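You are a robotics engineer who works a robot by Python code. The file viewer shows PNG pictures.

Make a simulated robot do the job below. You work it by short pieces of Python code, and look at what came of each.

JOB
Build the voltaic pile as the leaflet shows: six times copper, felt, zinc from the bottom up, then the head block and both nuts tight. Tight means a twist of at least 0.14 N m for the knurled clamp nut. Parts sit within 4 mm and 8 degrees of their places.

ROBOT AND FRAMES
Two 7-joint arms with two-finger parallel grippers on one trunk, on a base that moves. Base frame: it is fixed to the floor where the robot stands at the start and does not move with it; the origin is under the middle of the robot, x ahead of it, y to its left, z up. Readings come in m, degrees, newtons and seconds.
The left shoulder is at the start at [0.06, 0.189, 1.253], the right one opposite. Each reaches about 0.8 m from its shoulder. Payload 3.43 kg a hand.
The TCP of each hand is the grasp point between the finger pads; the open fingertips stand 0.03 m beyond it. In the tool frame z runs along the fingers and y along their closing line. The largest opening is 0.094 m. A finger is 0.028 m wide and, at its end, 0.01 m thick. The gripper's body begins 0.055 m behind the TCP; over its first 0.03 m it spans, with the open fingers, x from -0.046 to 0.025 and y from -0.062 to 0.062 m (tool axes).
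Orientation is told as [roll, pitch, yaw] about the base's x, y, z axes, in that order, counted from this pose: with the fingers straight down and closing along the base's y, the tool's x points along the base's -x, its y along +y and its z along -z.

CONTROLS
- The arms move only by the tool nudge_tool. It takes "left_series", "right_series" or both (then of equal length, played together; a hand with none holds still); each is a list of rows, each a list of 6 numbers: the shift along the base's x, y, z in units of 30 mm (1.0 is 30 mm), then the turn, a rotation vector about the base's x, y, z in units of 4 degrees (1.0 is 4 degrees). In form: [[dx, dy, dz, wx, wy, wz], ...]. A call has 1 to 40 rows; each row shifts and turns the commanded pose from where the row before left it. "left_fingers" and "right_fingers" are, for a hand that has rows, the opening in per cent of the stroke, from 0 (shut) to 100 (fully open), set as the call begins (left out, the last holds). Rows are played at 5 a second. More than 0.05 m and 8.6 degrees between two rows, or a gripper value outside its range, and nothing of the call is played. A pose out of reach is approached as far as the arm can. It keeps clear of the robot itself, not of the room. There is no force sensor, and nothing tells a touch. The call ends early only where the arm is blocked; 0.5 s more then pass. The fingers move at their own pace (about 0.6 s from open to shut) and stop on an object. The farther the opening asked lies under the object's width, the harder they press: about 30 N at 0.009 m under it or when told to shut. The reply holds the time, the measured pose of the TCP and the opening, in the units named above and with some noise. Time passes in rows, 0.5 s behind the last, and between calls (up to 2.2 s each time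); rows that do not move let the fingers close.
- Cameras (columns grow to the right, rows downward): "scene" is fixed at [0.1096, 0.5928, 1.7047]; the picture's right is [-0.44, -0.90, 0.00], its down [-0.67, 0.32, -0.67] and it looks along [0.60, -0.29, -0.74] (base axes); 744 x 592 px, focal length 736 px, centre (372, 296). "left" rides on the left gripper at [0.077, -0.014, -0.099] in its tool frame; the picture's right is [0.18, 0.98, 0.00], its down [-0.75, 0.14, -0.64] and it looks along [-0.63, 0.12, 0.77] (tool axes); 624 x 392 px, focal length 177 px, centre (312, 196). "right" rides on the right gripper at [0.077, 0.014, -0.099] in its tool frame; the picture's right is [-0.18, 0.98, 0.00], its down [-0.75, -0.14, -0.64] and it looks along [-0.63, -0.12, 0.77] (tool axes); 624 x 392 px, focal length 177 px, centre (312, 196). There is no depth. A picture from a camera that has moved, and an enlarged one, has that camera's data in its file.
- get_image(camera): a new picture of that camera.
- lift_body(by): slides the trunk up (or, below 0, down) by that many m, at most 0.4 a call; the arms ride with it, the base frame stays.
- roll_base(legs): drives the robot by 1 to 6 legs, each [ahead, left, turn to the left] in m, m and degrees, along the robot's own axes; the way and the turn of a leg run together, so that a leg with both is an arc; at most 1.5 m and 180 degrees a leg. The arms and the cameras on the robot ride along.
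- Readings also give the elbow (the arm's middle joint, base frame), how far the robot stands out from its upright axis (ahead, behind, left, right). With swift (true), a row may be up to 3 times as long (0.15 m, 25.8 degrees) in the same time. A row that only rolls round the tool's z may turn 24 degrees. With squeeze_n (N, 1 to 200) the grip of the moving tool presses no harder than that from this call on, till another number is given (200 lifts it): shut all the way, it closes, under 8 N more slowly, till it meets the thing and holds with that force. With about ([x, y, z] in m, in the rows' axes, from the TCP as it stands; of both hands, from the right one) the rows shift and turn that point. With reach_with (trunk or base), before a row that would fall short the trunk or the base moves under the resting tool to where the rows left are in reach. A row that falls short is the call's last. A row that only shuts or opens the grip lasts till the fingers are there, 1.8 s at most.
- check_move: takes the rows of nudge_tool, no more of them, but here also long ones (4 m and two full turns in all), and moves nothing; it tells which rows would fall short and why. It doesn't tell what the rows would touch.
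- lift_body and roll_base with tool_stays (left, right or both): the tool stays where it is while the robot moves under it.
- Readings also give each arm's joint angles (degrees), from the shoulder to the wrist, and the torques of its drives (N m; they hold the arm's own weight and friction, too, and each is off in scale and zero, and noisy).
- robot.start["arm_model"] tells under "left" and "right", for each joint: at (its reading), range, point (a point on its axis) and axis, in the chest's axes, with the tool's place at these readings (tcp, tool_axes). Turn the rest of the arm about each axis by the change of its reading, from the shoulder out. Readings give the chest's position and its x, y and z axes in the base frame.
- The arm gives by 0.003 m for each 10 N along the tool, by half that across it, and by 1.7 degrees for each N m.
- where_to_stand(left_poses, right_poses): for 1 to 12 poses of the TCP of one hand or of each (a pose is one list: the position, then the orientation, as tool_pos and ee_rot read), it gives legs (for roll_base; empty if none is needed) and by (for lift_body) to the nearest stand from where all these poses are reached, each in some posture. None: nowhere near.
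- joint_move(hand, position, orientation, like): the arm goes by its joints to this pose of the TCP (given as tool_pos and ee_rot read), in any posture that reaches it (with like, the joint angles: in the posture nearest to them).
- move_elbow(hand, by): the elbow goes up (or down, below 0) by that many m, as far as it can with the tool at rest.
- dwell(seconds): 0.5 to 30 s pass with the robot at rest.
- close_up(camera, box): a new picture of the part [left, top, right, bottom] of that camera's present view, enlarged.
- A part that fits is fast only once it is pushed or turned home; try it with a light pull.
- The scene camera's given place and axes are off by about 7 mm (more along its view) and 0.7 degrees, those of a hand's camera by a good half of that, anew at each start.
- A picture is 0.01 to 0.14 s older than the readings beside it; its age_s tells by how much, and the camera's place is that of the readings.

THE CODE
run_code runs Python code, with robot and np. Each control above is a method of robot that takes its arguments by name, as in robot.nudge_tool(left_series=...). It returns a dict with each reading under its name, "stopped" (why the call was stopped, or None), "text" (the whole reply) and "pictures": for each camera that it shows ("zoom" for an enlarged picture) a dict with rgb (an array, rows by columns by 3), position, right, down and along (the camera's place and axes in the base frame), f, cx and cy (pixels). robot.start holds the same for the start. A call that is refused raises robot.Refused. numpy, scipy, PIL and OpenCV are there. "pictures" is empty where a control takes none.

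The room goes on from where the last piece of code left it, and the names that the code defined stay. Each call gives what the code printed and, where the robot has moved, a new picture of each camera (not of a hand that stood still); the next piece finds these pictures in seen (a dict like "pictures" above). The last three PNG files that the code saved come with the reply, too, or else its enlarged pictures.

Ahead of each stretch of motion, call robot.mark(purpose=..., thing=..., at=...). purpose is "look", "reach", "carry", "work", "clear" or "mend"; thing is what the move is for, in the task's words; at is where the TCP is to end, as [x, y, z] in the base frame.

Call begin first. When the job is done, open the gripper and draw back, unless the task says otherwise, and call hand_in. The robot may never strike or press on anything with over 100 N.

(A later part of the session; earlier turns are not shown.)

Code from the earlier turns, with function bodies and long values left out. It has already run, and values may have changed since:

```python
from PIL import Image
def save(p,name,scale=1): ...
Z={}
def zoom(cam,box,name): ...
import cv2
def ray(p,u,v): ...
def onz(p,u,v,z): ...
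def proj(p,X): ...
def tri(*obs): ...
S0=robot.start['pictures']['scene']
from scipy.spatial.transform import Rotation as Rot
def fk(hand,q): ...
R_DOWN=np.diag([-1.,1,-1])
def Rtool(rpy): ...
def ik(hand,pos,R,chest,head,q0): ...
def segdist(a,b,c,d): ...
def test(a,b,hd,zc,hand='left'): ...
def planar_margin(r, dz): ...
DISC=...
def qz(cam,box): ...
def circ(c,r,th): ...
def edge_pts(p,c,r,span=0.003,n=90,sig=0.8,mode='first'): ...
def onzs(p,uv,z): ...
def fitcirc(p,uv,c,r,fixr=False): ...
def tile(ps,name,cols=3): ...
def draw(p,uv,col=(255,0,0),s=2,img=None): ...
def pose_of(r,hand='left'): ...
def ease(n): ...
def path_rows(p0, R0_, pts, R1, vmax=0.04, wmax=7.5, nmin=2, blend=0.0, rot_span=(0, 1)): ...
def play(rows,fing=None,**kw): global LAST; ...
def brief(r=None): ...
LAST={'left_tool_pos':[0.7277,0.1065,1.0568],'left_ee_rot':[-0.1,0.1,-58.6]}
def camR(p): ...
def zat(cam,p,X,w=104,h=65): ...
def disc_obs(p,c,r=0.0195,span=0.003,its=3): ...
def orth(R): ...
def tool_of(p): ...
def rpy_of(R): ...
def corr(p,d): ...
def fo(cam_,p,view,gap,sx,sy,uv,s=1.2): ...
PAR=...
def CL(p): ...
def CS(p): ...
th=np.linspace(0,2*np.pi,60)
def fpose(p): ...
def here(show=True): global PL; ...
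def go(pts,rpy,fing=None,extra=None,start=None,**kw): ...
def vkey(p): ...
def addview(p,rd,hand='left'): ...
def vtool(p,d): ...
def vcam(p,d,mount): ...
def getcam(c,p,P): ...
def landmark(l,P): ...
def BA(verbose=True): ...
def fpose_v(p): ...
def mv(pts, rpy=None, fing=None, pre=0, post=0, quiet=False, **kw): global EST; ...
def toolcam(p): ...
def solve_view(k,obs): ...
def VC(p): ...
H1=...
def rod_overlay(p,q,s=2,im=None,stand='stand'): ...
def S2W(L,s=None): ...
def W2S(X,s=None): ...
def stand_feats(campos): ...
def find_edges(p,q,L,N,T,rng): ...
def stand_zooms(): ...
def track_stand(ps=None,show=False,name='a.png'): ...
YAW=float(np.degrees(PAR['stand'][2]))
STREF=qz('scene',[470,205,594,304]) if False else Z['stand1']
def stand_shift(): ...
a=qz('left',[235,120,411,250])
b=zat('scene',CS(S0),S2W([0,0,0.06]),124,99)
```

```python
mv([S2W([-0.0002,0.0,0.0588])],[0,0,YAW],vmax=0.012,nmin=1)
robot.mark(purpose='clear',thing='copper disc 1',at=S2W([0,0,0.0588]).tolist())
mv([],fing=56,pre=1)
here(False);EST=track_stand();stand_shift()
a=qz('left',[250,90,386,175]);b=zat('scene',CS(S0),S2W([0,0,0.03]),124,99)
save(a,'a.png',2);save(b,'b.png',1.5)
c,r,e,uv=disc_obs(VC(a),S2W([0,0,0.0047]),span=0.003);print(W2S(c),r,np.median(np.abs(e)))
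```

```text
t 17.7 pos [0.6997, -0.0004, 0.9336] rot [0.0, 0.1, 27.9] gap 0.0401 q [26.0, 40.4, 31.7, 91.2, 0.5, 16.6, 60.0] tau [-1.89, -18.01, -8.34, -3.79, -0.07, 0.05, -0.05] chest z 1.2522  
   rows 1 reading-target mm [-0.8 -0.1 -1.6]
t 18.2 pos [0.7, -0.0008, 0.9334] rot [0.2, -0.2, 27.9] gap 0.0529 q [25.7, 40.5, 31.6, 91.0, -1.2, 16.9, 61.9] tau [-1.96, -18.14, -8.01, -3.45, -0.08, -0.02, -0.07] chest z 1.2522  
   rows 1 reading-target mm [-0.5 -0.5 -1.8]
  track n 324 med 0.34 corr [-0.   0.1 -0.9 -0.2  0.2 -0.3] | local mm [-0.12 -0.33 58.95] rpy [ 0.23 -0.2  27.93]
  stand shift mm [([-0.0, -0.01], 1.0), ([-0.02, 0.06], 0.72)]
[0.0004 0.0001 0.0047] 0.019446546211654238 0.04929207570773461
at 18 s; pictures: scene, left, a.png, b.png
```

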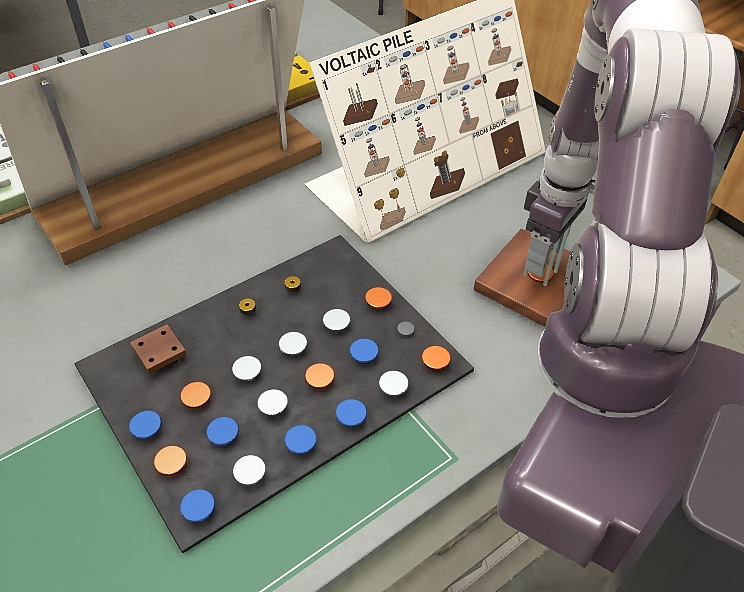

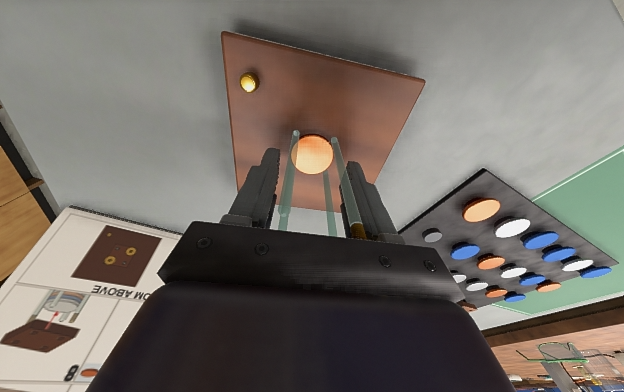

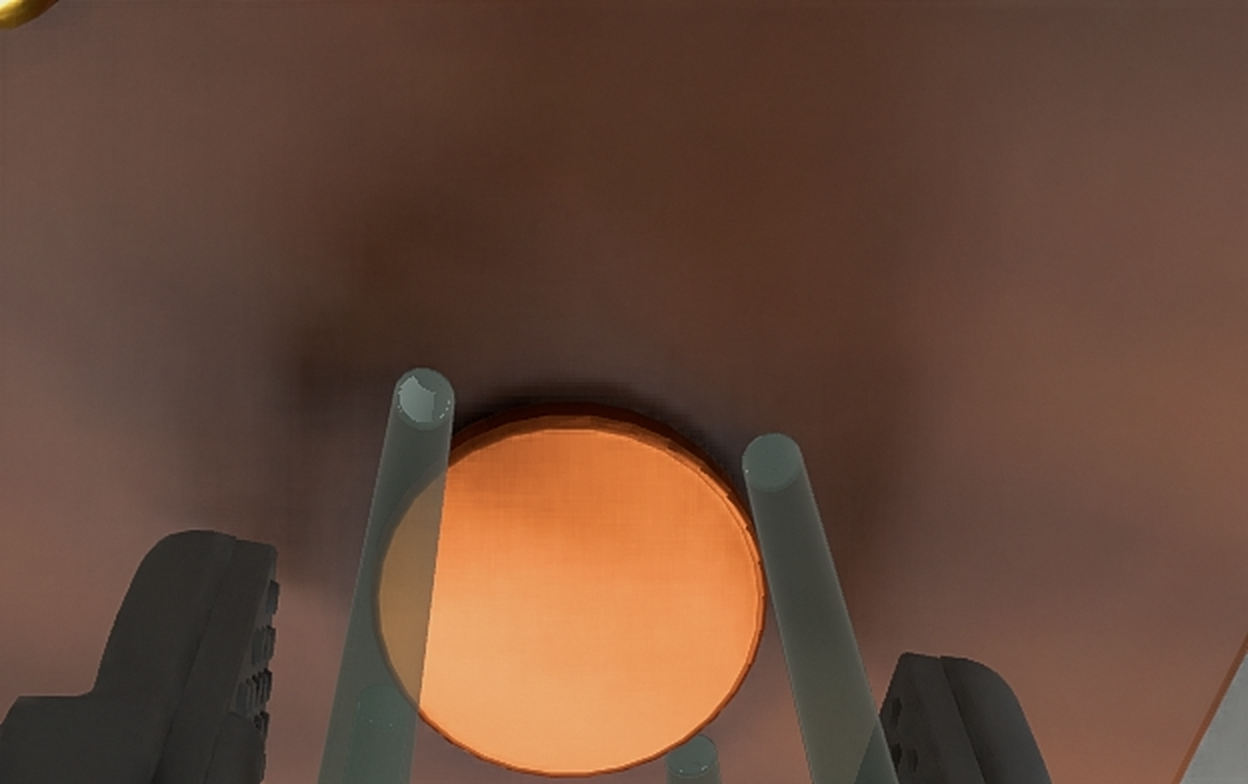

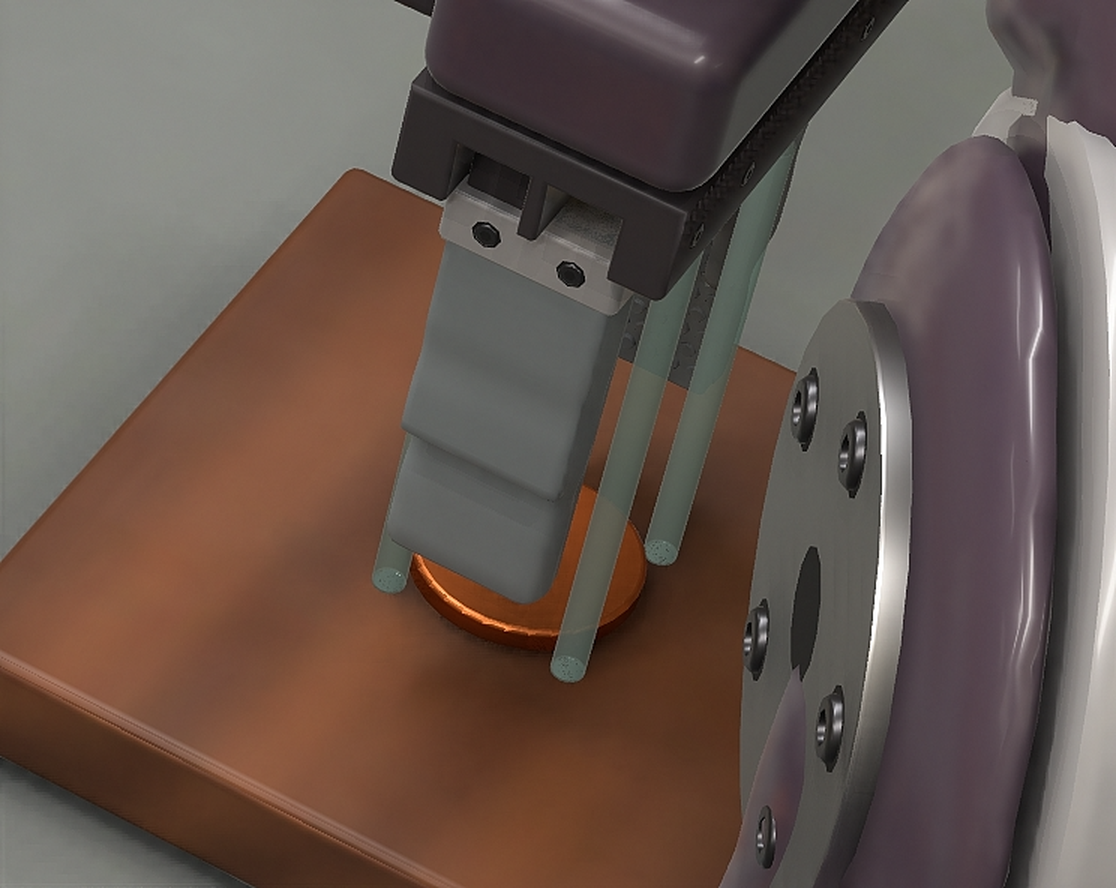

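```python
CMD=[EST[0].copy(),Rtool([0.2,-0.14,YAW])]
ERRLOG=[]
def cmv(pts,R1=None,fing=None,pre=0,post=0,**kw):
    # move the commanded pose (pts are commanded places)
    p0,R0_=CMD;R1=R0_ if R1 is None else R1
    kk={k:kw.pop(k) for k in ['squeeze_n','reach_with'] if k in kw}
    rows=[[0]*6]*pre+(path_rows(p0,R0_,pts,R1,**kw) if len(pts) else [])+[[0]*6]*post
    r=play(rows,fing,**kk)
    if len(pts): CMD[0]=np.array(pts[-1],float);CMD[1]=R1
    if r['stopped']: print(r['text']);raise RuntimeError('stopped')
    return r
RS=lambda:Rot.from_euler('z',PAR['stand'][2]).as_matrix()
def logerr(tag,t,R):
    e=t-CMD[0];w=Rot.from_matrix(R@CMD[1].T).as_rotvec(degrees=True);ERRLOG.append((tag,e,w))
    print('  %s t=%.1f actual-cmd local mm'%(tag,LAST['t']),np.round(RS().T@e*1000,2),'deg',np.round(w,2),'rpy',np.round(rpy_of(R),2),'gap',LAST['left_finger_gap'],'q',LAST['left_joint angles'],'chest',LAST['chest position'][2]);return e,w
LEFT=set(DISC)-{'B6'};STACK=['B6']
def visible(q,X):
    u,v=proj(q,X);d=(X-q['position'])@q['along']
    if d<0.05 or not(35<u<590 and 45<v<330): return False
    t,R=fpose_v(PL);l=R_DOWN@(R.T@(X-t));cpos=toolcam(PL)['position']
    # hidden by the fingers or the body?
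    for dx,dy in((0,0),(.02,0),(-.02,0),(0,.02),(0,-.02)):
        s=np.linspace(0,1,200)[:,None];P=cpos+(l+[dx,dy,0]-cpos)*s;g=LAST['left_finger_gap']/2
        if np.any((np.abs(P[:,0])<.015)&(np.abs(P[:,1])>g-.002)&(np.abs(P[:,1])<g+.018)&(P[:,2]>-.03)): return False
        if np.any((P[:,0]>-.026)&(P[:,0]<.046)&(np.abs(P[:,1])<.058)&(P[:,2]>.054)): return False
    return True
def track_tray(n,nmax=4):
    here(False);k=addview(PL,LAST);obs=[];q=VC(PL)
    cand=sorted([m for m in LEFT if m!=n and visible(q,landmark(('disc',m),PAR))],key=lambda m:np.linalg.norm(PAR[m]-q['position'][:2]))[:nmax]
    for m in ([n] if n else [])+cand:
        X=landmark(('disc',m),PAR);sz=np.ptp(proj(q,circ(X,.026,th)),axis=0);w=max(104,sz[0],sz[1]*1.6)
        p=zat('left',q,X,int(w),int(w/1.6))
        c,r,e,uv=disc_obs(VC(p),X,span=0.004)
        if abs(r-0.0196)<0.0005 and np.median(np.abs(e))<0.3: obs.append((p,X,proj(VC(p),c),1.2,m))
        else: print('   poor fit',m,r,np.median(np.abs(e)))
    rr=solve_view(k,[o[:4] for o in obs]);t,R=fpose_v(PL)
    if n:
        assert obs[0][4]==n
        c=onz(VC(obs[0][0]),*obs[0][2],obs[0][1][2])
    else: c=None
    print('   tray track',[o[4] for o in obs],'res',np.abs(rr).max().round(1),'corr',np.round(PAR[k][:3]*1000,1))
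    return t,R,c
RV=Rtool([0,0,YAW])
E_TRAY=np.zeros(3);W_TRAY=np.zeros(3);E_CAGE=np.zeros(3);W_CAGE=np.zeros(3)
def Rc(w,R=None): return Rot.from_rotvec(-np.asarray(w),degrees=True).as_matrix()@(RV if R is None else R)
ZG=0.0247  # TCP over the disc's top at the grip
def pick(n):
    global E_TRAY,W_TRAY,HELD
    X=landmark(('disc',n),PAR);G=X+[0,0,ZG];name='%s disc %d'%(DISC[n][0],len(STACK)//3+1)
    robot.mark(purpose='reach',thing=name,at=G.tolist())
    top=np.r_[CMD[0][:2],S2W([0,0,0.178])[2]];d=np.r_[X[:2]-top[:2],0];D=np.linalg.norm(d);d/=D
    hv=G+[0,0,0.016]-E_TRAY
    cmv([top,top+d*0.10,hv+[0,0,0.05],hv],Rc(W_TRAY),fing=56,blend=[(0.025,0.05),(0.05,0.06),(0.07,0.04)],vmax=0.045,rot_span=(0.3,0.9))
    t,R,c=track_tray(n);e,w=logerr('hover '+n,t,R);E_TRAY=0.5*E_TRAY+0.5*e;W_TRAY=0.5*W_TRAY+0.5*w
    assert np.linalg.norm((c-t)[:2])<0.005
    tilt=Rot.from_matrix(R@RV.T).as_rotvec(degrees=True)
    R1=CMD[1] if np.abs(tilt[:2]).max()<0.5 else Rc(tilt*0.7,CMD[1])
    cmv([CMD[0]+(c+[0,0,ZG]-t)],R1,vmax=0.012)
    cmv([],fing=39,pre=1)
    assert 0.0385<LAST['left_finger_gap']<0.0415,LAST['left_finger_gap']
    t,R,_=track_tray(None);logerr('grip',t,R)
    HELD=dict(n=n,name=name,ztop=X[2]-t[2],pred=R_DOWN@(R.T@(c-t)));LEFT.discard(n)
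def inhand():
    p=qz('left',[250,130,386,215]);q=toolcam(p);c,r,e,uv=disc_obs(q,[0,0,HELD['ztop']],span=0.003)
    print('   in hand mm',np.round(c*1000,2),'r',round(r*1000,2),'med',np.median(np.abs(e)).round(2),'pred',np.round(HELD['pred']*1000,2));HELD['pic']=p;HELD['uv']=uv;HELD['c']=c;HELD['r']=r
    return c
def carry():
    zr=max(0.0588,len(STACK)*TH+0.0295+0.002)
    robot.mark(purpose='carry',thing=HELD['name'],at=S2W([0,0,zr]).tolist())
    hv=S2W([0,0,0.148])-E_CAGE;top=hv+[0,0,0.027];d=np.r_[CMD[0][:2]-top[:2],0];d/=np.linalg.norm(d)
    cmv([CMD[0]+[0,0,0.07],top+d*0.10,top,hv],Rc(W_CAGE),blend=[(0.055,0.06),(0.06,0.05),(0.05,0.025)],vmax=0.045,rot_span=(0.1,0.7))
    here(False);t,R=track_stand();e,w=logerr('cage hover',t,R);inhand()
    return t,R
TH=0.0048
pick('B5');t,R=carry()
Image.fromarray(draw(HELD['pic'],HELD['uv'],s=1)).save('a.png')
```

```text
tray track ['B5', 'C5', 'C4', 'A6', 'C3'] res 1.3 corr [-0.9 -0.1  0.2]
  hover B5 t=22.1 actual-cmd local mm [-0.13 -0.37 -1.4 ] deg [-0.29  0.17 -0.09] rpy [-0.18  0.29 27.85] gap 0.0529 q [78.6, 37.3, 39.2, 97.6, 2.0, 6.0, 5.8] chest 1.2522
   tray track ['C5', 'C4', 'A6', 'C3'] res 0.5 corr [0.5 0.1 0. ]
  grip t=23.7 actual-cmd local mm [-0.11 -0.15 -1.02] deg [ 0.18  0.06 -0.07] rpy [ 0.19 -0.03 27.87] gap 0.0403 q [78.4, 39.9, 39.6, 96.0, -2.0, 4.5, 10.0] chest 1.2522
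  track n 603 med 0.11 corr [ 1.2  0.4  0.4 -0.3 -1.4 -2. ] | local mm [ -0.23  -1.49 147.21] rpy [-0.02  0.11 27.89]
  cage hover t=27.1 actual-cmd local mm [-0.23 -1.49 -0.79] deg [-0.07  0.09 -0.04] rpy [-0.02  0.11 27.89] gap 0.0403 q [25.8, 27.4, 28.3, 97.4, 0.3, 26.9, 60.3] chest 1.2523
   in hand mm [ -1.11  -0.09 -25.08] r 21.06 med 0.28 pred [ -0.04  -0.3  -25.08]
at 27 s; pictures: scene, left, a.png
```

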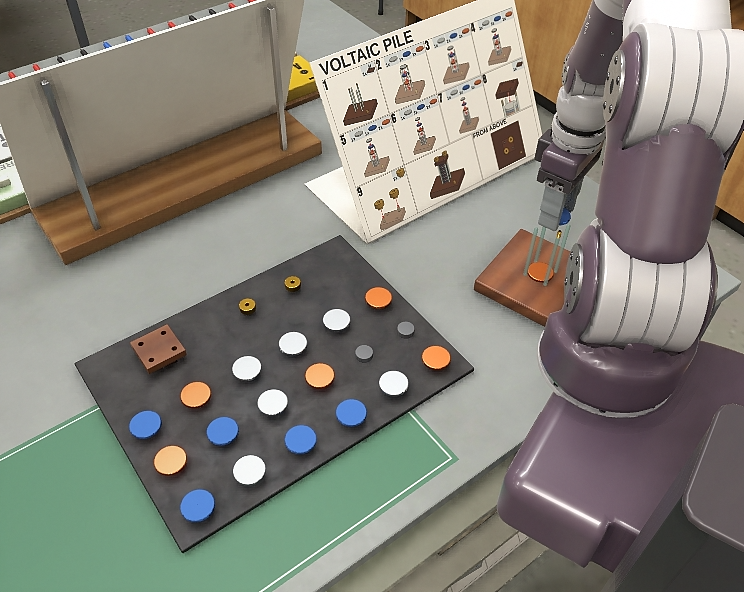

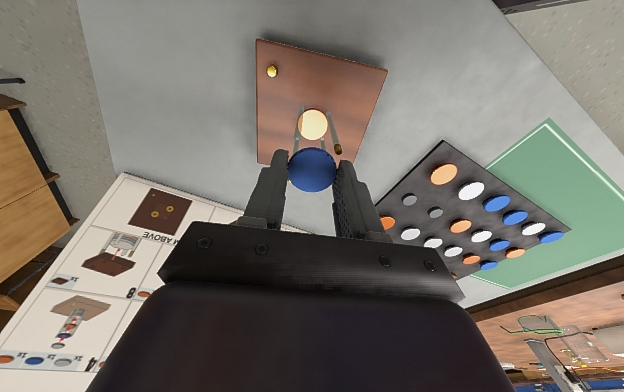

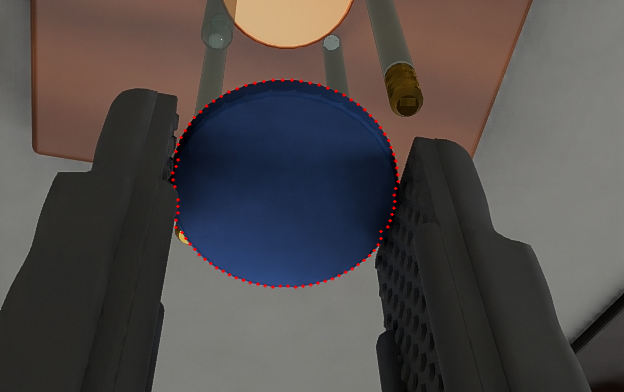

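```python
def far_fit(p,q,c,z):
    c=np.array([c[0],c[1],z-0.0007]);o=[]
    uv,ths=edge_pts(p,c,0.0202,span=0.003,n=120,mode='max');m=np.cos(ths)>np.cos(np.radians(50))
    X=onzs(q,uv[m],c[2]) if False else None
    return uv[m]
def inhand(p=None,ztop=None):
    p=p or qz('left',[250,130,386,215]);q=toolcam(p);z=HELD['ztop'] if ztop is None else ztop;out=[]
    for sg,dz in((1,-0.0007),(-1,-0.0042)):
        c=np.array([0,0,z+dz]);uv,ths=edge_pts(q,c,0.0202,span=0.003,n=120,mode='max');m=sg*np.cos(ths)>np.cos(np.radians(45))
        X=onzs(q,uv[m],c[2]);out.append(np.median(X[:,0]-sg*np.sqrt(0.0202**2-X[:,1]**2)))
    print('   in hand x by far, near edge mm',np.round(np.array(out)*1000,2),'ztop',round(z*1000,2),'pred',np.round(HELD['pred'][:2]*1000,2));HELD['pic']=p;HELD['x']=out[0]
    return out
inhand(H1['b'],-0.0242);inhand()
def place(t,R,gain=0.6,drift=np.zeros(3)):
    global E_CAGE,W_CAGE
    n=len(STACK);bot=HELD['ztop']-TH
    zr=max(0.0590,n*TH+max(0.030,-bot)+0.0016)
    e=ERRLOG[-1][1].copy()
    want=S2W([-0.6*HELD['x'],0,zr])
    ep=E_CAGE+gain*(e-E_CAGE);ep[2]=e[2]
    tgt=want-ep-drift
    first=np.r_[tgt[:2],CMD[0][2]-0.005]
    cmv([first,tgt],vmax=0.012,blend=0.002)
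    here(False);t,R=track_stand();logerr('down',t,R)
    l=W2S(t);print('   fingertips over stack mm',round((l[2]-0.03-n*TH)*1000,1))
    assert abs(l[2]-zr)<0.003 and np.abs(l[:2]).max()<0.003
    robot.mark(purpose='clear',thing=HELD['name'],at=want.tolist())
    cmv([],fing=56,pre=1);STACK.append(HELD['n'])
    here(False);t,R=track_stand();logerr('open',t,R)
    a=qz('left',[250,115,386,200]);X=S2W([0,0,len(STACK)*TH]);c,r,e,uv=disc_obs(VC(a),X,span=0.002)
    print('   top disc',HELD['n'],DISC[HELD['n']][0],'local mm',np.round(W2S(c)*1000,2),'r',round(r*1000,2),np.median(np.abs(e)).round(2));stand_shift()
    PICS.append(a['rgb'])
PICS=[]
place(t,R)
b=zat('scene',CS(S0),S2W([0,0,0.03]),124,99);tile([PICS[-1],b['rgb']],'a.png',2)
```

```text
in hand x by far, near edge mm [0.37 0.19] ztop -24.2 pred [-0.04 -0.3 ]
   in hand x by far, near edge mm [ 0.49 -0.27] ztop -25.08 pred [-0.04 -0.3 ]
  track n 260 med 0.31 corr [ 1.  -0.3  0.  -3.2  1.6 -2. ] | local mm [-0.6  -0.06 59.67] rpy [-0.12  0.21 27.87]
  down t=30.1 actual-cmd local mm [-0.45 -0.96 -0.13] deg [-0.2   0.13 -0.06] rpy [-0.12  0.21 27.87] gap 0.0403 q [25.9, 39.8, 32.6, 90.6, 0.5, 17.0, 60.0] chest 1.2523
   fingertips over stack mm 24.9
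  track n 301 med 0.29 corr [ 0.9 -0.5  0.1 -1.4  0.6 -2. ] | local mm [-0.49 -0.18 59.71] rpy [-0.    0.15 27.88]
  open t=30.7 actual-cmd local mm [-0.34 -1.07 -0.08] deg [-0.07  0.13 -0.05] rpy [-0.    0.15 27.88] gap 0.0534 q [25.9, 39.9, 32.5, 90.5, 0.5, 17.2, 60.0] chest 1.2523
   top disc B5 felt local mm [-0.37  0.2   9.6 ] r 19.93 0.17
  stand shift mm [([-0.0, -0.01], 1.0), ([-0.03, 0.07], 0.73)]
at 31 s; pictures: scene, left, a.png
```

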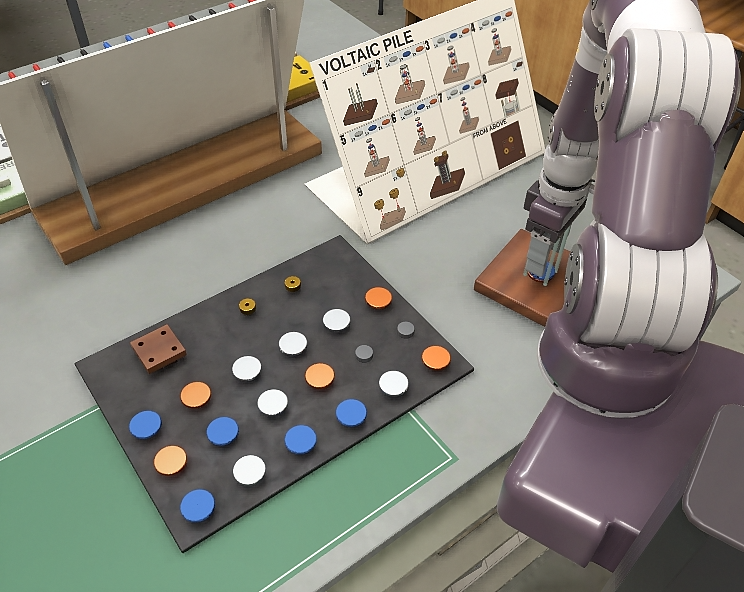

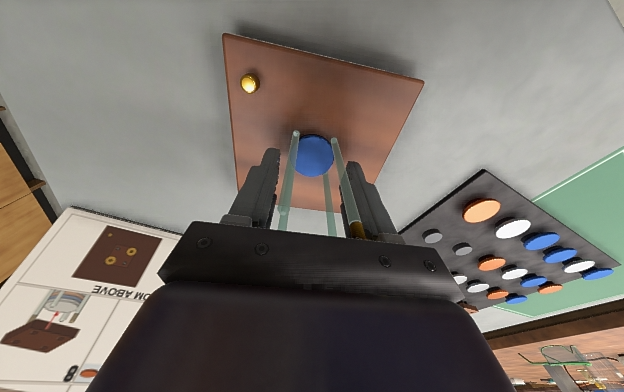

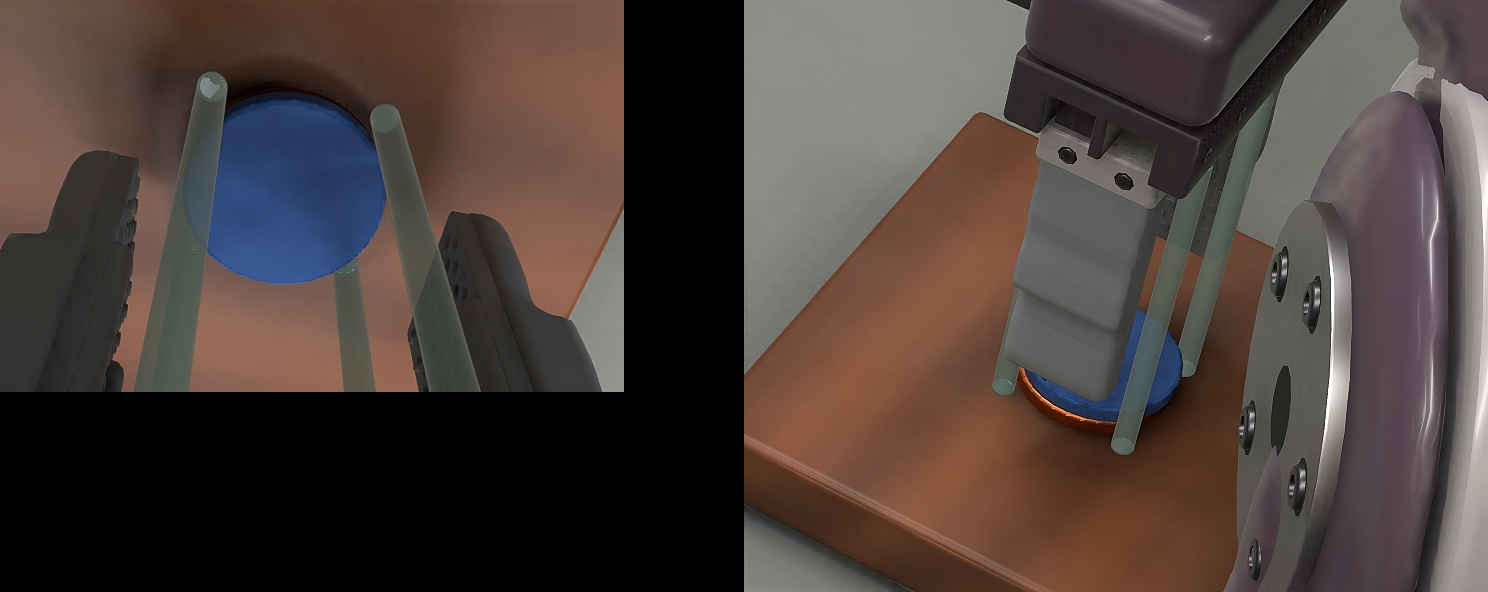

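```python
E_CAGE=RS()@np.array([-0.0003,-0.001,-0.0006])
def cycle(n):
    global E_CAGE
    want=['copper','felt','zinc'][len(STACK)%3];assert DISC[n][0]==want and n in LEFT
    print('==',len(STACK)+1,n,want)
    pick(n);t,R=carry();eh=ERRLOG[-1][1]
    o=inhand_last;HELD['x']=np.mean(o) if abs(o[0]-o[1])<0.0012 else HELD['pred'][0]
    assert abs(HELD['x'])<0.0015 and np.abs(W2S(t)[:2]).max()<0.003 and 0.039<LAST['left_finger_gap']<0.0415
    place(t,R);E_CAGE=0.5*E_CAGE+0.25*(eh+ERRLOG[-2][1])
_ih=inhand
def inhand(*a):
    global inhand_last
    inhand_last=_ih(*a);return inhand_last
def show(k):
    b=zat('scene',CS(S0),S2W([0,0,0.04]),124,99);tile(PICS[-k:]+[b['rgb'][100:492,60:684]],'a.png',2)
    for nm in('b.png','c.png'): pass
cycle('C5');cycle('C6');show(2)
```

```text
== 3 C5 zinc
   tray track ['C5', 'C6', 'C3', 'C1'] res 0.4 corr [-0.7  0.7 -0.6]
  hover C5 t=34.5 actual-cmd local mm [-1.64 -0.17 -1.13] deg [-0.29  0.33  0.  ] rpy [-0.01  0.29 27.98] gap 0.0534 q [81.1, 25.5, 53.4, 104.1, -0.6, -2.7, 5.9] chest 1.2489
   tray track ['C6', 'C3', 'C1'] res 0.3 corr [ 0.5  1.  -1.2]
  grip t=36.1 actual-cmd local mm [-1.74  0.12 -0.41] deg [ 0.15  0.16 -0.07] rpy [ 0.3  -0.07 27.9 ] gap 0.0402 q [80.9, 28.8, 53.9, 101.9, 3.9, -4.7, 1.5] chest 1.2489
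  track n 582 med 0.11 corr [ 1.6  1.5 -0.5 -0.1 -2.   0.9] | local mm [  0.4   -0.25 146.62] rpy [ 0.03  0.11 27.89]
  cage hover t=39.3 actual-cmd local mm [ 0.1  -1.25 -1.98] deg [-0.03  0.11 -0.04] rpy [ 0.03  0.11 27.89] gap 0.0402 q [26.0, 23.9, 34.9, 93.0, 0.2, 28.3, 60.2] chest 1.2522
   in hand x by far, near edge mm [ 0.03 -0.02] ztop -25.43 pred [ 0.06 -0.43]
  track n 255 med 0.24 corr [ 0.6  0.  -0.5 -1.3 -0.3  0.6] | local mm [-0.38  0.8  60.87] rpy [-0.05  0.16 27.87]
  down t=42.2 actual-cmd local mm [-0.43 -0.36 -0.12] deg [-0.12  0.12 -0.06] rpy [-0.05  0.16 27.87] gap 0.0402 q [26.0, 36.3, 38.9, 86.2, 0.3, 18.6, 60.2] chest 1.2522
   fingertips over stack mm 21.3
  track n 311 med 0.29 corr [ 0.6 -0.  -0.5 -0.3  0.1  0.7] | local mm [-0.23  0.61 60.39] rpy [ 0.07  0.2  27.87]
  open t=42.7 actual-cmd local mm [-0.28 -0.54 -0.6 ] deg [-0.03  0.21 -0.06] rpy [ 0.07  0.2  27.87] gap 0.053 q [26.0, 36.5, 38.8, 86.1, 0.3, 18.7, 60.1] chest 1.2522
   top disc C5 zinc local mm [ 0.11  0.74 14.4 ] r 19.58 0.08
  stand shift mm [([0.0, 0.02], 1.0), ([-0.04, 0.07], 0.73)]
== 4 C6 copper
   tray track ['C6', 'C4', 'C3', 'C2', 'C1'] res 0.9 corr [ 0.5  0.4 -1.2]
  hover C6 t=46.1 actual-cmd local mm [-0.43 -0.24  0.18] deg [-0.27  0.21 -0.02] rpy [-0.05  0.03 27.93] gap 0.053 q [63.7, 18.0, 62.5, 99.3, -0.5, 0.2, 23.2] chest 1.2465
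   tray track ['C4', 'C2', 'C1'] res 0.5 corr [-0.7  0.4 -0.3]
  grip t=47.7 actual-cmd local mm [-0.89 -0.29  0.29] deg [-0.23  0.24 -0.03] rpy [ 0.    0.03 27.92] gap 0.0403 q [63.6, 16.7, 69.7, 92.4, 0.4, 1.3, 22.4] chest 1.2456
  track n 584 med 0.12 corr [ 0.9  0.2  0.1 -1.7 -1.   0.4] | local mm [ -0.97  -1.06 149.83] rpy [-0.18  0.16 27.9 ]
  cage hover t=50.6 actual-cmd local mm [-1.2  -1.96  1.  ] deg [-0.24  0.06 -0.03] rpy [-0.18  0.16 27.9 ] gap 0.0401 q [25.8, 15.3, 49.4, 82.4, 0.4, 32.8, 60.2] chest 1.2493
   in hand x by far, near edge mm [0.12 0.18] ztop -24.82 pred [0.47 0.04]
  track n 262 med 0.26 corr [ 0.7  0.6  0.  -2.9  0.2 -0.3] | local mm [-0.58 -0.17 59.98] rpy [-0.24  0.25 27.88]
  down t=53.4 actual-cmd local mm [-1.3  -1.71  1.98] deg [-0.33  0.11 -0.05] rpy [-0.24  0.25 27.88] gap 0.0401 q [25.9, 28.9, 53.0, 75.3, 0.6, 22.8, 59.9] chest 1.2493
   fingertips over stack mm 15.6
  track n 311 med 0.31 corr [ 0.7  0.6 -0.1 -1.7  1.3 -0.1] | local mm [-0.47 -0.36 60.04] rpy [-0.12  0.32 27.89]
  open t=54.0 actual-cmd local mm [-1.2  -1.89  2.04] deg [-0.25  0.23 -0.04] rpy [-0.12  0.32 27.89] gap 0.053 q [25.9, 28.9, 53.0, 75.2, 0.6, 22.9, 59.9] chest 1.2493
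   top disc C6 copper local mm [ 0.1  -0.42 19.2 ] r 19.48 0.04
  stand shift mm [([-0.01, -0.0], 1.0), ([-0.02, 0.07], 0.73)]
at 54 s; pictures: scene, a.png
```

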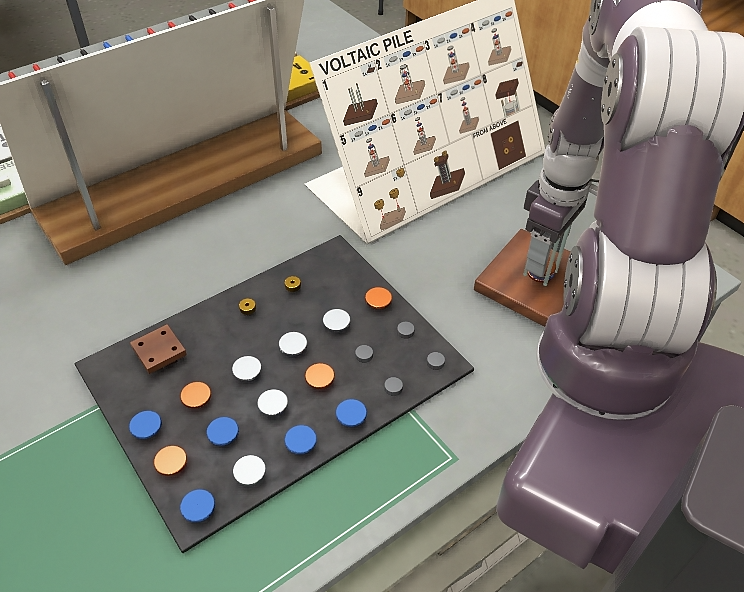

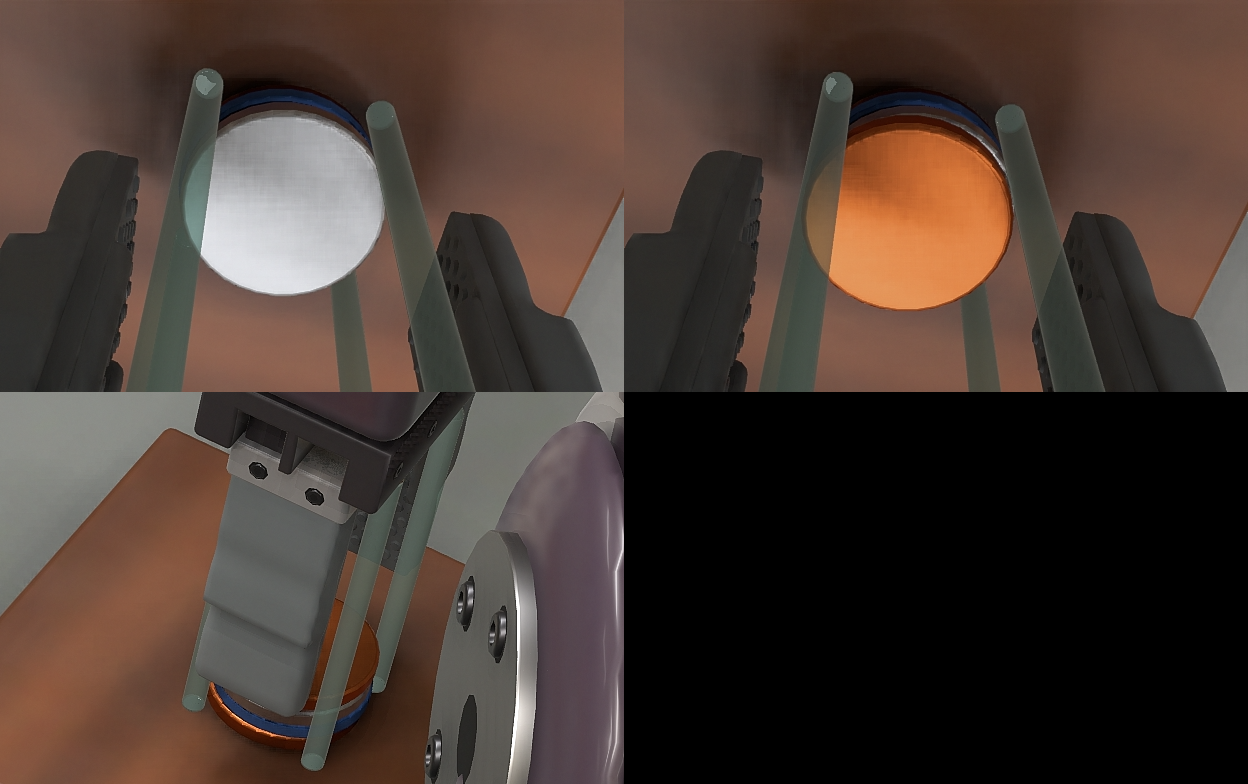

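```python
TOPRAY=None;HEIGHTS=[]
def top_from_hand():
    global TOPRAY
    a=qz('left',[250,115,386,215]);X=S2W([0,0,len(STACK)*TH]);c,r,e,uv=disc_obs(VC(a),X,span=0.002);TOPRAY=(VC(a),*proj(VC(a),c))
def top_from_scene():
    X=S2W([0,0,len(STACK)*TH]);b=zat('scene',CS(S0),X,124,99);c,r,e,uv=disc_obs(CS(b),X,span=0.002)
    P,res=tri(TOPRAY,(CS(b),*proj(CS(b),c)));l=W2S(P);HEIGHTS.append((len(STACK),l[2]))
    print('   pile top (%d discs) local mm'%len(STACK),np.round(l*1000,2),'per disc',round(l[2]/len(STACK)*1000,3),'miss',round(res[0]*1000,2),'r',round(r*1000,2),np.median(np.abs(e)).round(2))
    SPICS.append(draw(b,uv,s=1)[100:492,60:684])
SPICS=[]
def cycle(n):
    global E_CAGE
    want=['copper','felt','zinc'][len(STACK)%3];assert DISC[n][0]==want and n in LEFT
    print('==',len(STACK)+1,n,want)
    top_from_hand();pick(n);top_from_scene();t,R=carry();eh=ERRLOG[-1][1]
    o=inhand_last;HELD['x']=np.mean(o) if abs(o[0]-o[1])<0.0012 else HELD['pred'][0]
    assert abs(HELD['x'])<0.0015 and np.abs(W2S(t)[:2]).max()<0.003 and 0.039<LAST['left_finger_gap']<0.0415
    place(t,R);E_CAGE=0.5*E_CAGE+0.25*(eh+ERRLOG[-2][1])
def show(k): tile(PICS[-k:]+SPICS[-k:],'a.png',k)
cycle('C4');cycle('A5');show(2)
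```

```text
== 5 C4 felt
   tray track ['C4', 'C2', 'A6'] res 1.3 corr [-0.8  0.4 -0.6]
  hover C4 t=58.4 actual-cmd local mm [-1.6   0.13  0.01] deg [-0.25  0.05 -0.05] rpy [-0.08 -0.14 27.91] gap 0.053 q [97.1, 16.5, 67.6, 89.4, 1.0, 6.3, -11.7] chest 1.2492
   tray track ['A6'] res 0.2 corr [-0.1  0.7 -1.3]
  grip t=59.7 actual-cmd local mm [-1.82 -0.52  0.93] deg [-0.26  0.12 -0.01] rpy [-0.05 -0.07 27.94] gap 0.0399 q [96.8, 20.0, 68.1, 86.7, 0.8, 5.0, -11.2] chest 1.2492
   pile top (4 discs) local mm [-0.26 -0.41 19.58] per disc 4.894 miss 0.14 r 19.38 0.11
  track n 593 med 0.14 corr [-0.2  0.2  1.  -0.6 -0.5 -0.4] | local mm [  0.11   0.81 147.97] rpy [-0.08  0.35 27.88]
  cage hover t=63.6 actual-cmd local mm [-0.63 -0.56  0.3 ] deg [-0.23  0.27 -0.05] rpy [-0.08  0.35 27.88] gap 0.0399 q [26.2, 16.6, 47.1, 84.3, 0.7, 32.1, 59.6] chest 1.2486
   in hand x by far, near edge mm [1.27 0.54] ztop -25.62 pred [0.19 0.67]
  track n 267 med 0.28 corr [ 0.7 -0.6 -0.5 -1.2 -0.1 -1.2] | local mm [-0.04  0.17 58.98] rpy [-0.46  0.17 27.88]
  down t=66.3 actual-cmd local mm [-0.17 -0.71  0.28] deg [-0.48 -0.06 -0.05] rpy [-0.46  0.17 27.88] gap 0.0399 q [26.1, 30.0, 50.8, 77.2, 0.8, 21.8, 59.6] chest 1.2486
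   fingertips over stack mm 9.8
  track n 299 med 0.27 corr [ 0.7 -0.8 -0.6  0.2  0.4 -1.1] | local mm [ 0.04 -0.06 58.89] rpy [-0.31  0.21 27.88]
  open t=66.9 actual-cmd local mm [-0.1  -0.94  0.19] deg [-0.37  0.04 -0.05] rpy [-0.31  0.21 27.88] gap 0.0532 q [26.1, 30.0, 50.8, 77.1, 0.8, 21.9, 59.6] chest 1.2486
   top disc C4 felt local mm [ 0.65 -0.18 24.  ] r 20.44 0.1
  stand shift mm [([0.04, 0.1], 0.98), ([-0.05, 0.06], 0.72)]
== 6 A5 zinc
   tray track ['A5', 'A6', 'B4', 'B3', 'A3'] res 1.0 corr [-0.7  0.3  0.8]
  hover A5 t=71.0 actual-cmd local mm [-0.82  0.27  0.23] deg [-0.25  0.15 -0.15] rpy [ 0.01  0.01 27.82] gap 0.0532 q [76.8, 35.6, 50.2, 71.5, 0.0, 22.7, 9.5] chest 1.248
   tray track ['A6', 'B4', 'B3', 'A3'] res 1.2 corr [ 0.1  0.5 -0.4]
  grip t=72.4 actual-cmd local mm [-0.14  0.25  0.55] deg [-0.21  0.06 -0.13] rpy [ 0.   -0.08 27.84] gap 0.04 q [76.8, 38.6, 50.2, 69.6, 0.0, 21.5, 9.6] chest 1.248
   pile top (5 discs) local mm [ 0.5  -0.21 24.39] per disc 4.879 miss 0.04 r 19.76 0.27
  track n 592 med 0.14 corr [ 1.1  0.4 -0.2 -0.3 -0.7  0.4] | local mm [ -0.78  -0.78 148.2 ] rpy [ 0.03 -0.02 27.8 ]
  cage hover t=75.8 actual-cmd local mm [-1.36 -1.78  0.51] deg [ 0.03 -0.   -0.13] rpy [ 0.03 -0.02 27.8 ] gap 0.04 q [25.7, 16.9, 46.3, 84.9, 0.0, 31.9, 60.6] chest 1.249
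   in hand x by far, near edge mm [-0.86  1.  ] ztop -25.02 pred [-0.71  0.02]
  track n 257 med 0.28 corr [ 0.8 -0.3  0.7 -4.4 -0.1 -0.2] | local mm [ 1.06  0.1  59.12] rpy [-0.11  0.07 27.81]
  down t=78.5 actual-cmd local mm [-0.41 -1.37  0.64] deg [-0.13  0.01 -0.12] rpy [-0.11  0.07 27.81] gap 0.04 q [26.0, 30.4, 49.9, 77.6, 0.0, 22.1, 60.3] chest 1.2489
   fingertips over stack mm 5.1
  track n 304 med 0.3 corr [ 1.5  0.4  1.5 -3.6  0.7  0.2] | local mm [ 1.18 -0.07 58.97] rpy [-0.11  0.37 27.83]
  open t=79.1 actual-cmd local mm [-0.29 -1.53  0.48] deg [-0.27  0.28 -0.1 ] rpy [-0.11  0.37 27.83] gap 0.0528 q [26.2, 30.5, 49.8, 77.6, 0.8, 22.2, 59.4] chest 1.249
   top disc A5 zinc local mm [ 0.71  0.05 28.8 ] r 19.61 0.06
  stand shift mm [([-1.0, 2.34], 0.81), ([-0.07, 0.06], 0.7)]
at 79 s; pictures: scene, a.png
```

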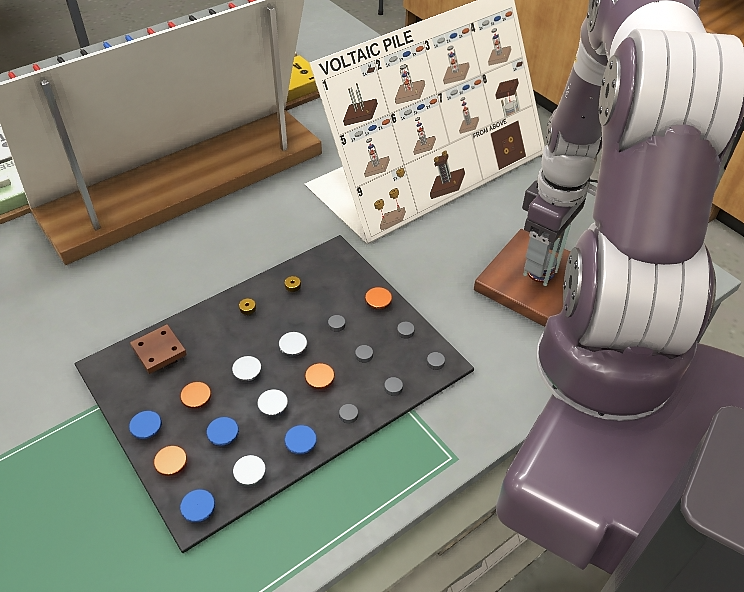

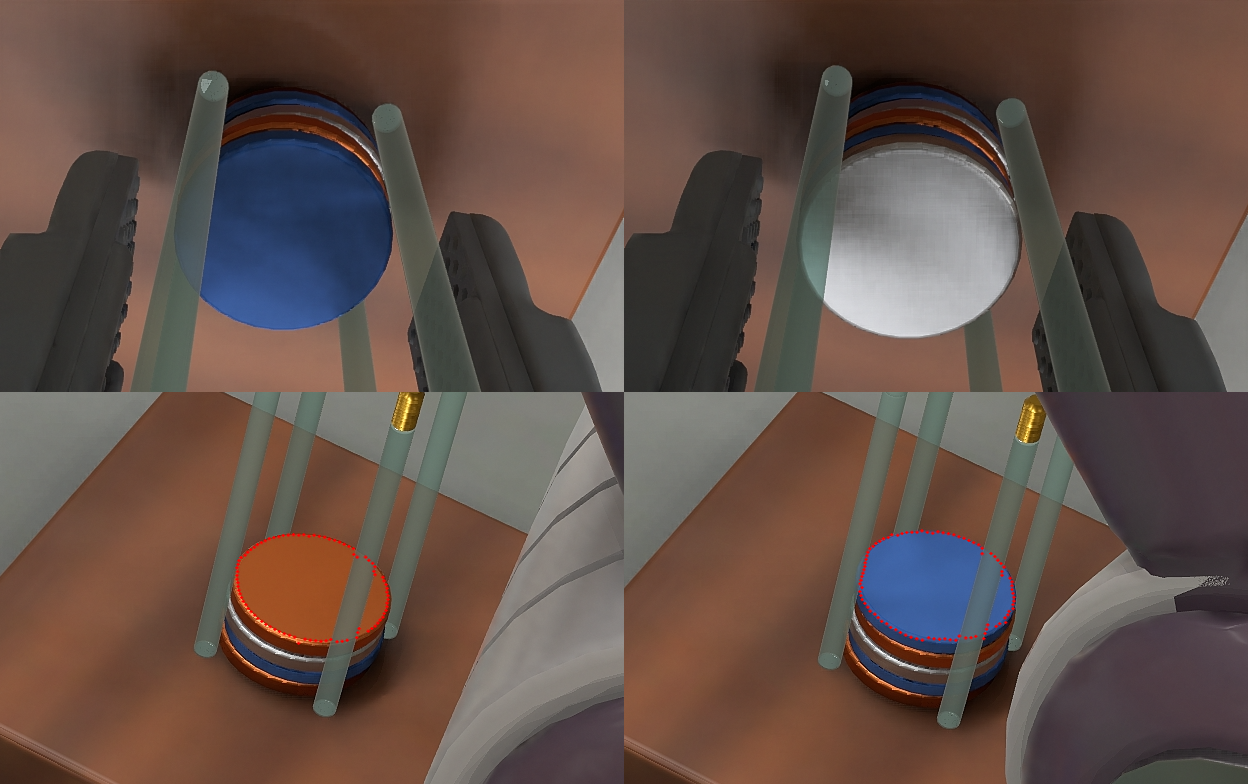

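```python
TH=0.00495;ZG=0.0242
_tfs=top_from_scene
def top_from_scene():
    _tfs();stand_shift()
cycle('A6');cycle('C3');cycle('A4');show(3)
```

```text
== 7 A6 copper
   tray track ['A6', 'B4', 'A4', 'B3', 'B2'] res 0.8 corr [ 0.4 -0.5 -0.3]
  hover A6 t=82.7 actual-cmd local mm [-0.29  0.24 -0.73] deg [-0.47  0.18 -0.17] rpy [-0.18  0.14 27.85] gap 0.0528 q [65.6, 36.5, 48.3, 73.9, 0.5, 21.4, 20.3] chest 1.2487
   tray track ['B4', 'A4', 'B3', 'B2'] res 0.5 corr [ 0.2 -0.5 -0.3]
  grip t=84.3 actual-cmd local mm [-0.59 -0.3   0.05] deg [-0.4   0.24 -0.2 ] rpy [-0.09  0.16 27.82] gap 0.0401 q [65.4, 39.0, 48.4, 72.3, 0.4, 20.3, 20.6] chest 1.2486
   pile top (6 discs) local mm [ 0.05  0.03 29.67] per disc 4.945 miss 0.09 r 19.44 0.14
  stand shift mm [([-0.01, 0.0], 1.0), ([-0.04, 0.07], 0.73)]
  track n 574 med 0.16 corr [ 0.3 -0.5  0.1 -0.2 -0.5  0.8] | local mm [  0.13  -0.01 146.91] rpy [-0.03  0.18 27.86]
  cage hover t=87.3 actual-cmd local mm [-0.6  -1.3  -0.64] deg [-0.11  0.15 -0.07] rpy [-0.03  0.18 27.86] gap 0.0401 q [26.0, 18.2, 44.2, 86.4, 0.3, 31.2, 60.1] chest 1.2476
   in hand x by far, near edge mm [0.17 0.09] ztop -24.98 pred [0.37 0.58]
  track n 260 med 0.3 corr [ 0.1  0.3 -0.4 -2.2 -0.4  0.5] | local mm [-0.34 -0.55 63.27] rpy [-0.18  0.22 27.84]
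  down t=90.0 actual-cmd local mm [-0.91 -1.85  1.32] deg [-0.27  0.11 -0.09] rpy [-0.18  0.22 27.84] gap 0.0401 q [25.9, 30.7, 47.8, 79.7, 0.5, 21.8, 60.0] chest 1.2476
   fingertips over stack mm 3.6
  track n 306 med 0.34 corr [ 0.4 -1.1 -0.3 -1.7  1.2 -0. ] | local mm [-0.83 -0.09 63.36] rpy [-0.08  0.2  27.84]
  open t=90.6 actual-cmd local mm [-1.4  -1.39  1.41] deg [-0.16  0.13 -0.09] rpy [-0.08  0.2  27.84] gap 0.0532 q [25.9, 30.6, 47.8, 79.8, 0.5, 21.8, 60.0] chest 1.2477
   top disc A6 copper local mm [-0.41 -0.54 34.65] r 19.39 0.05
  stand shift mm [([-0.01, -0.0], 1.0), ([-0.01, 0.09], 0.68)]
== 8 C3 felt
   tray track ['C3', 'C1'] res 1.1 corr [-0.9  1.1 -1.6]
  hover C3 t=95.5 actual-cmd local mm [-0.83 -0.73  0.14] deg [-0.31  0.18 -0.25] rpy [ 0.06 -0.01 27.81] gap 0.0532 q [108.5, 27.3, 54.8, 87.1, -0.2, 10.7, -21.9] chest 1.2478
   tray track ['B4', 'C1'] res 0.2 corr [ 0.2  0.4 -0. ]
  grip t=97.9 actual-cmd local mm [-0.34 -0.7  -0.32] deg [-0.42  0.29 -0.23] rpy [ 0.01  0.14 27.83] gap 0.0401 q [108.6, 30.7, 55.1, 84.6, -0.4, 9.7, -21.8] chest 1.2477
   pile top (7 discs) local mm [-0.43 -0.46 34.33] per disc 4.905 miss 0.15 r 19.36 0.09
  stand shift mm [([-0.01, 0.0], 1.0), ([-0.03, 0.07], 0.66)]
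  track n 593 med 0.18 corr [-0.4  0.1  1.6 -1.4 -1.2  0.9] | local mm [ -0.37   1.1  148.39] rpy [-0.16  0.18 27.79]
  cage hover t=102.9 actual-cmd local mm [-1.11 -0.33  0.78] deg [-0.23  0.09 -0.15] rpy [-0.16  0.18 27.79] gap 0.0401 q [26.1, 19.5, 41.1, 89.1, 0.5, 30.3, 59.8] chest 1.2479
   in hand x by far, near edge mm [ 0.11 -0.63] ztop -23.74 pred [-0.42 -0.04]
  track n 280 med 0.26 corr [ 0.   0.5  0.6 -2.   0.7 -0.8] | local mm [ 0.28 -0.88 66.53] rpy [-0.14  0.28 27.82]
  down t=105.4 actual-cmd local mm [-0.83 -1.65  1.06] deg [-0.26  0.18 -0.11] rpy [-0.14  0.28 27.82] gap 0.0401 q [26.0, 31.7, 44.6, 82.3, 0.6, 21.3, 59.7] chest 1.2479
   fingertips over stack mm 1.9
  track n 306 med 0.29 corr [-0.2  0.4  0.6 -1.2 -0.8 -0.8] | local mm [ 0.18 -0.91 66.64] rpy [-0.09  0.22 27.81]
  open t=106.0 actual-cmd local mm [-0.93 -1.68  1.17] deg [-0.19  0.16 -0.12] rpy [-0.09  0.22 27.81] gap 0.053 q [26.0, 31.8, 44.5, 82.3, 0.7, 21.4, 59.7] chest 1.2479
   top disc C3 felt local mm [-0.49 -0.63 39.6 ] r 19.78 0.23
  stand shift mm [([-0.01, -0.0], 1.0), ([-0.01, 0.08], 0.69)]
== 9 A4 zinc
   tray track ['A4', 'B4', 'B3', 'B2', 'A2'] res 0.8 corr [-0.2 -0.  -0.3]
  hover A4 t=111.0 actual-cmd local mm [-1.73 -0.83  0.09] deg [-0.58  0.36 -0.33] rpy [-0.12  0.29 27.8 ] gap 0.053 q [87.3, 41.8, 41.1, 73.8, 0.2, 23.6, -1.1] chest 1.2485
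   tray track ['B4', 'B3', 'B2', 'A2'] res 1.1 corr [-0.7  0.9 -0.6]
  grip t=112.4 actual-cmd local mm [-1.23 -1.65  0.67] deg [-0.14  0.28 -0.35] rpy [ 0.22  0.01 27.77] gap 0.04 q [87.2, 44.6, 41.1, 71.9, -0.6, 22.4, -0.2] chest 1.2486
   pile top (8 discs) local mm [-0.4  -0.67 39.38] per disc 4.923 miss 0.06 r 19.88 0.16
  stand shift mm [([-0.01, 0.0], 1.0), ([-0.04, 0.08], 0.65)]
  track n 591 med 0.18 corr [ 0.3  0.6  0.7 -2.6 -0.9  1.1] | local mm [  0.31  -1.36 148.5 ] rpy [-0.33  0.11 27.83]
  cage hover t=116.5 actual-cmd local mm [-0.55 -2.57  1.15] deg [-0.34 -0.05 -0.1 ] rpy [-0.33  0.11 27.83] gap 0.04 q [26.0, 20.5, 39.4, 89.8, 0.6, 29.9, 59.9] chest 1.2494
   in hand x by far, near edge mm [ 0.06 -0.05] ztop -24.78 pred [-0.5   0.71]
  track n 284 med 0.28 corr [ 1.5  0.4  0.8 -1.2  1.  -0.9] | local mm [-0.22  1.11 71.6 ] rpy [-0.39  0.15 27.81]
  down t=119.8 actual-cmd local mm [-0.89 -0.92  1.55] deg [-0.41 -0.05 -0.12] rpy [-0.39  0.15 27.81] gap 0.04 q [26.1, 29.8, 45.8, 82.6, 0.7, 21.6, 59.6] chest 1.2466
   fingertips over stack mm 2.0
  track n 320 med 0.27 corr [ 1.4  0.3  0.8 -0.2  0.1 -1. ] | local mm [-0.12  0.72 71.39] rpy [-0.29  0.13 27.81]
  open t=120.3 actual-cmd local mm [-0.79 -1.31  1.34] deg [-0.31 -0.02 -0.12] rpy [-0.29  0.13 27.81] gap 0.053 q [26.1, 29.9, 45.7, 82.4, 0.8, 21.7, 59.5] chest 1.2466
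   top disc A4 zinc local mm [-0.22  0.54 44.55] r 19.44 0.11
  stand shift mm [([-0.01, -0.0], 1.0), ([-0.01, 0.08], 0.69)]
at 120 s; pictures: scene, left, a.png
```

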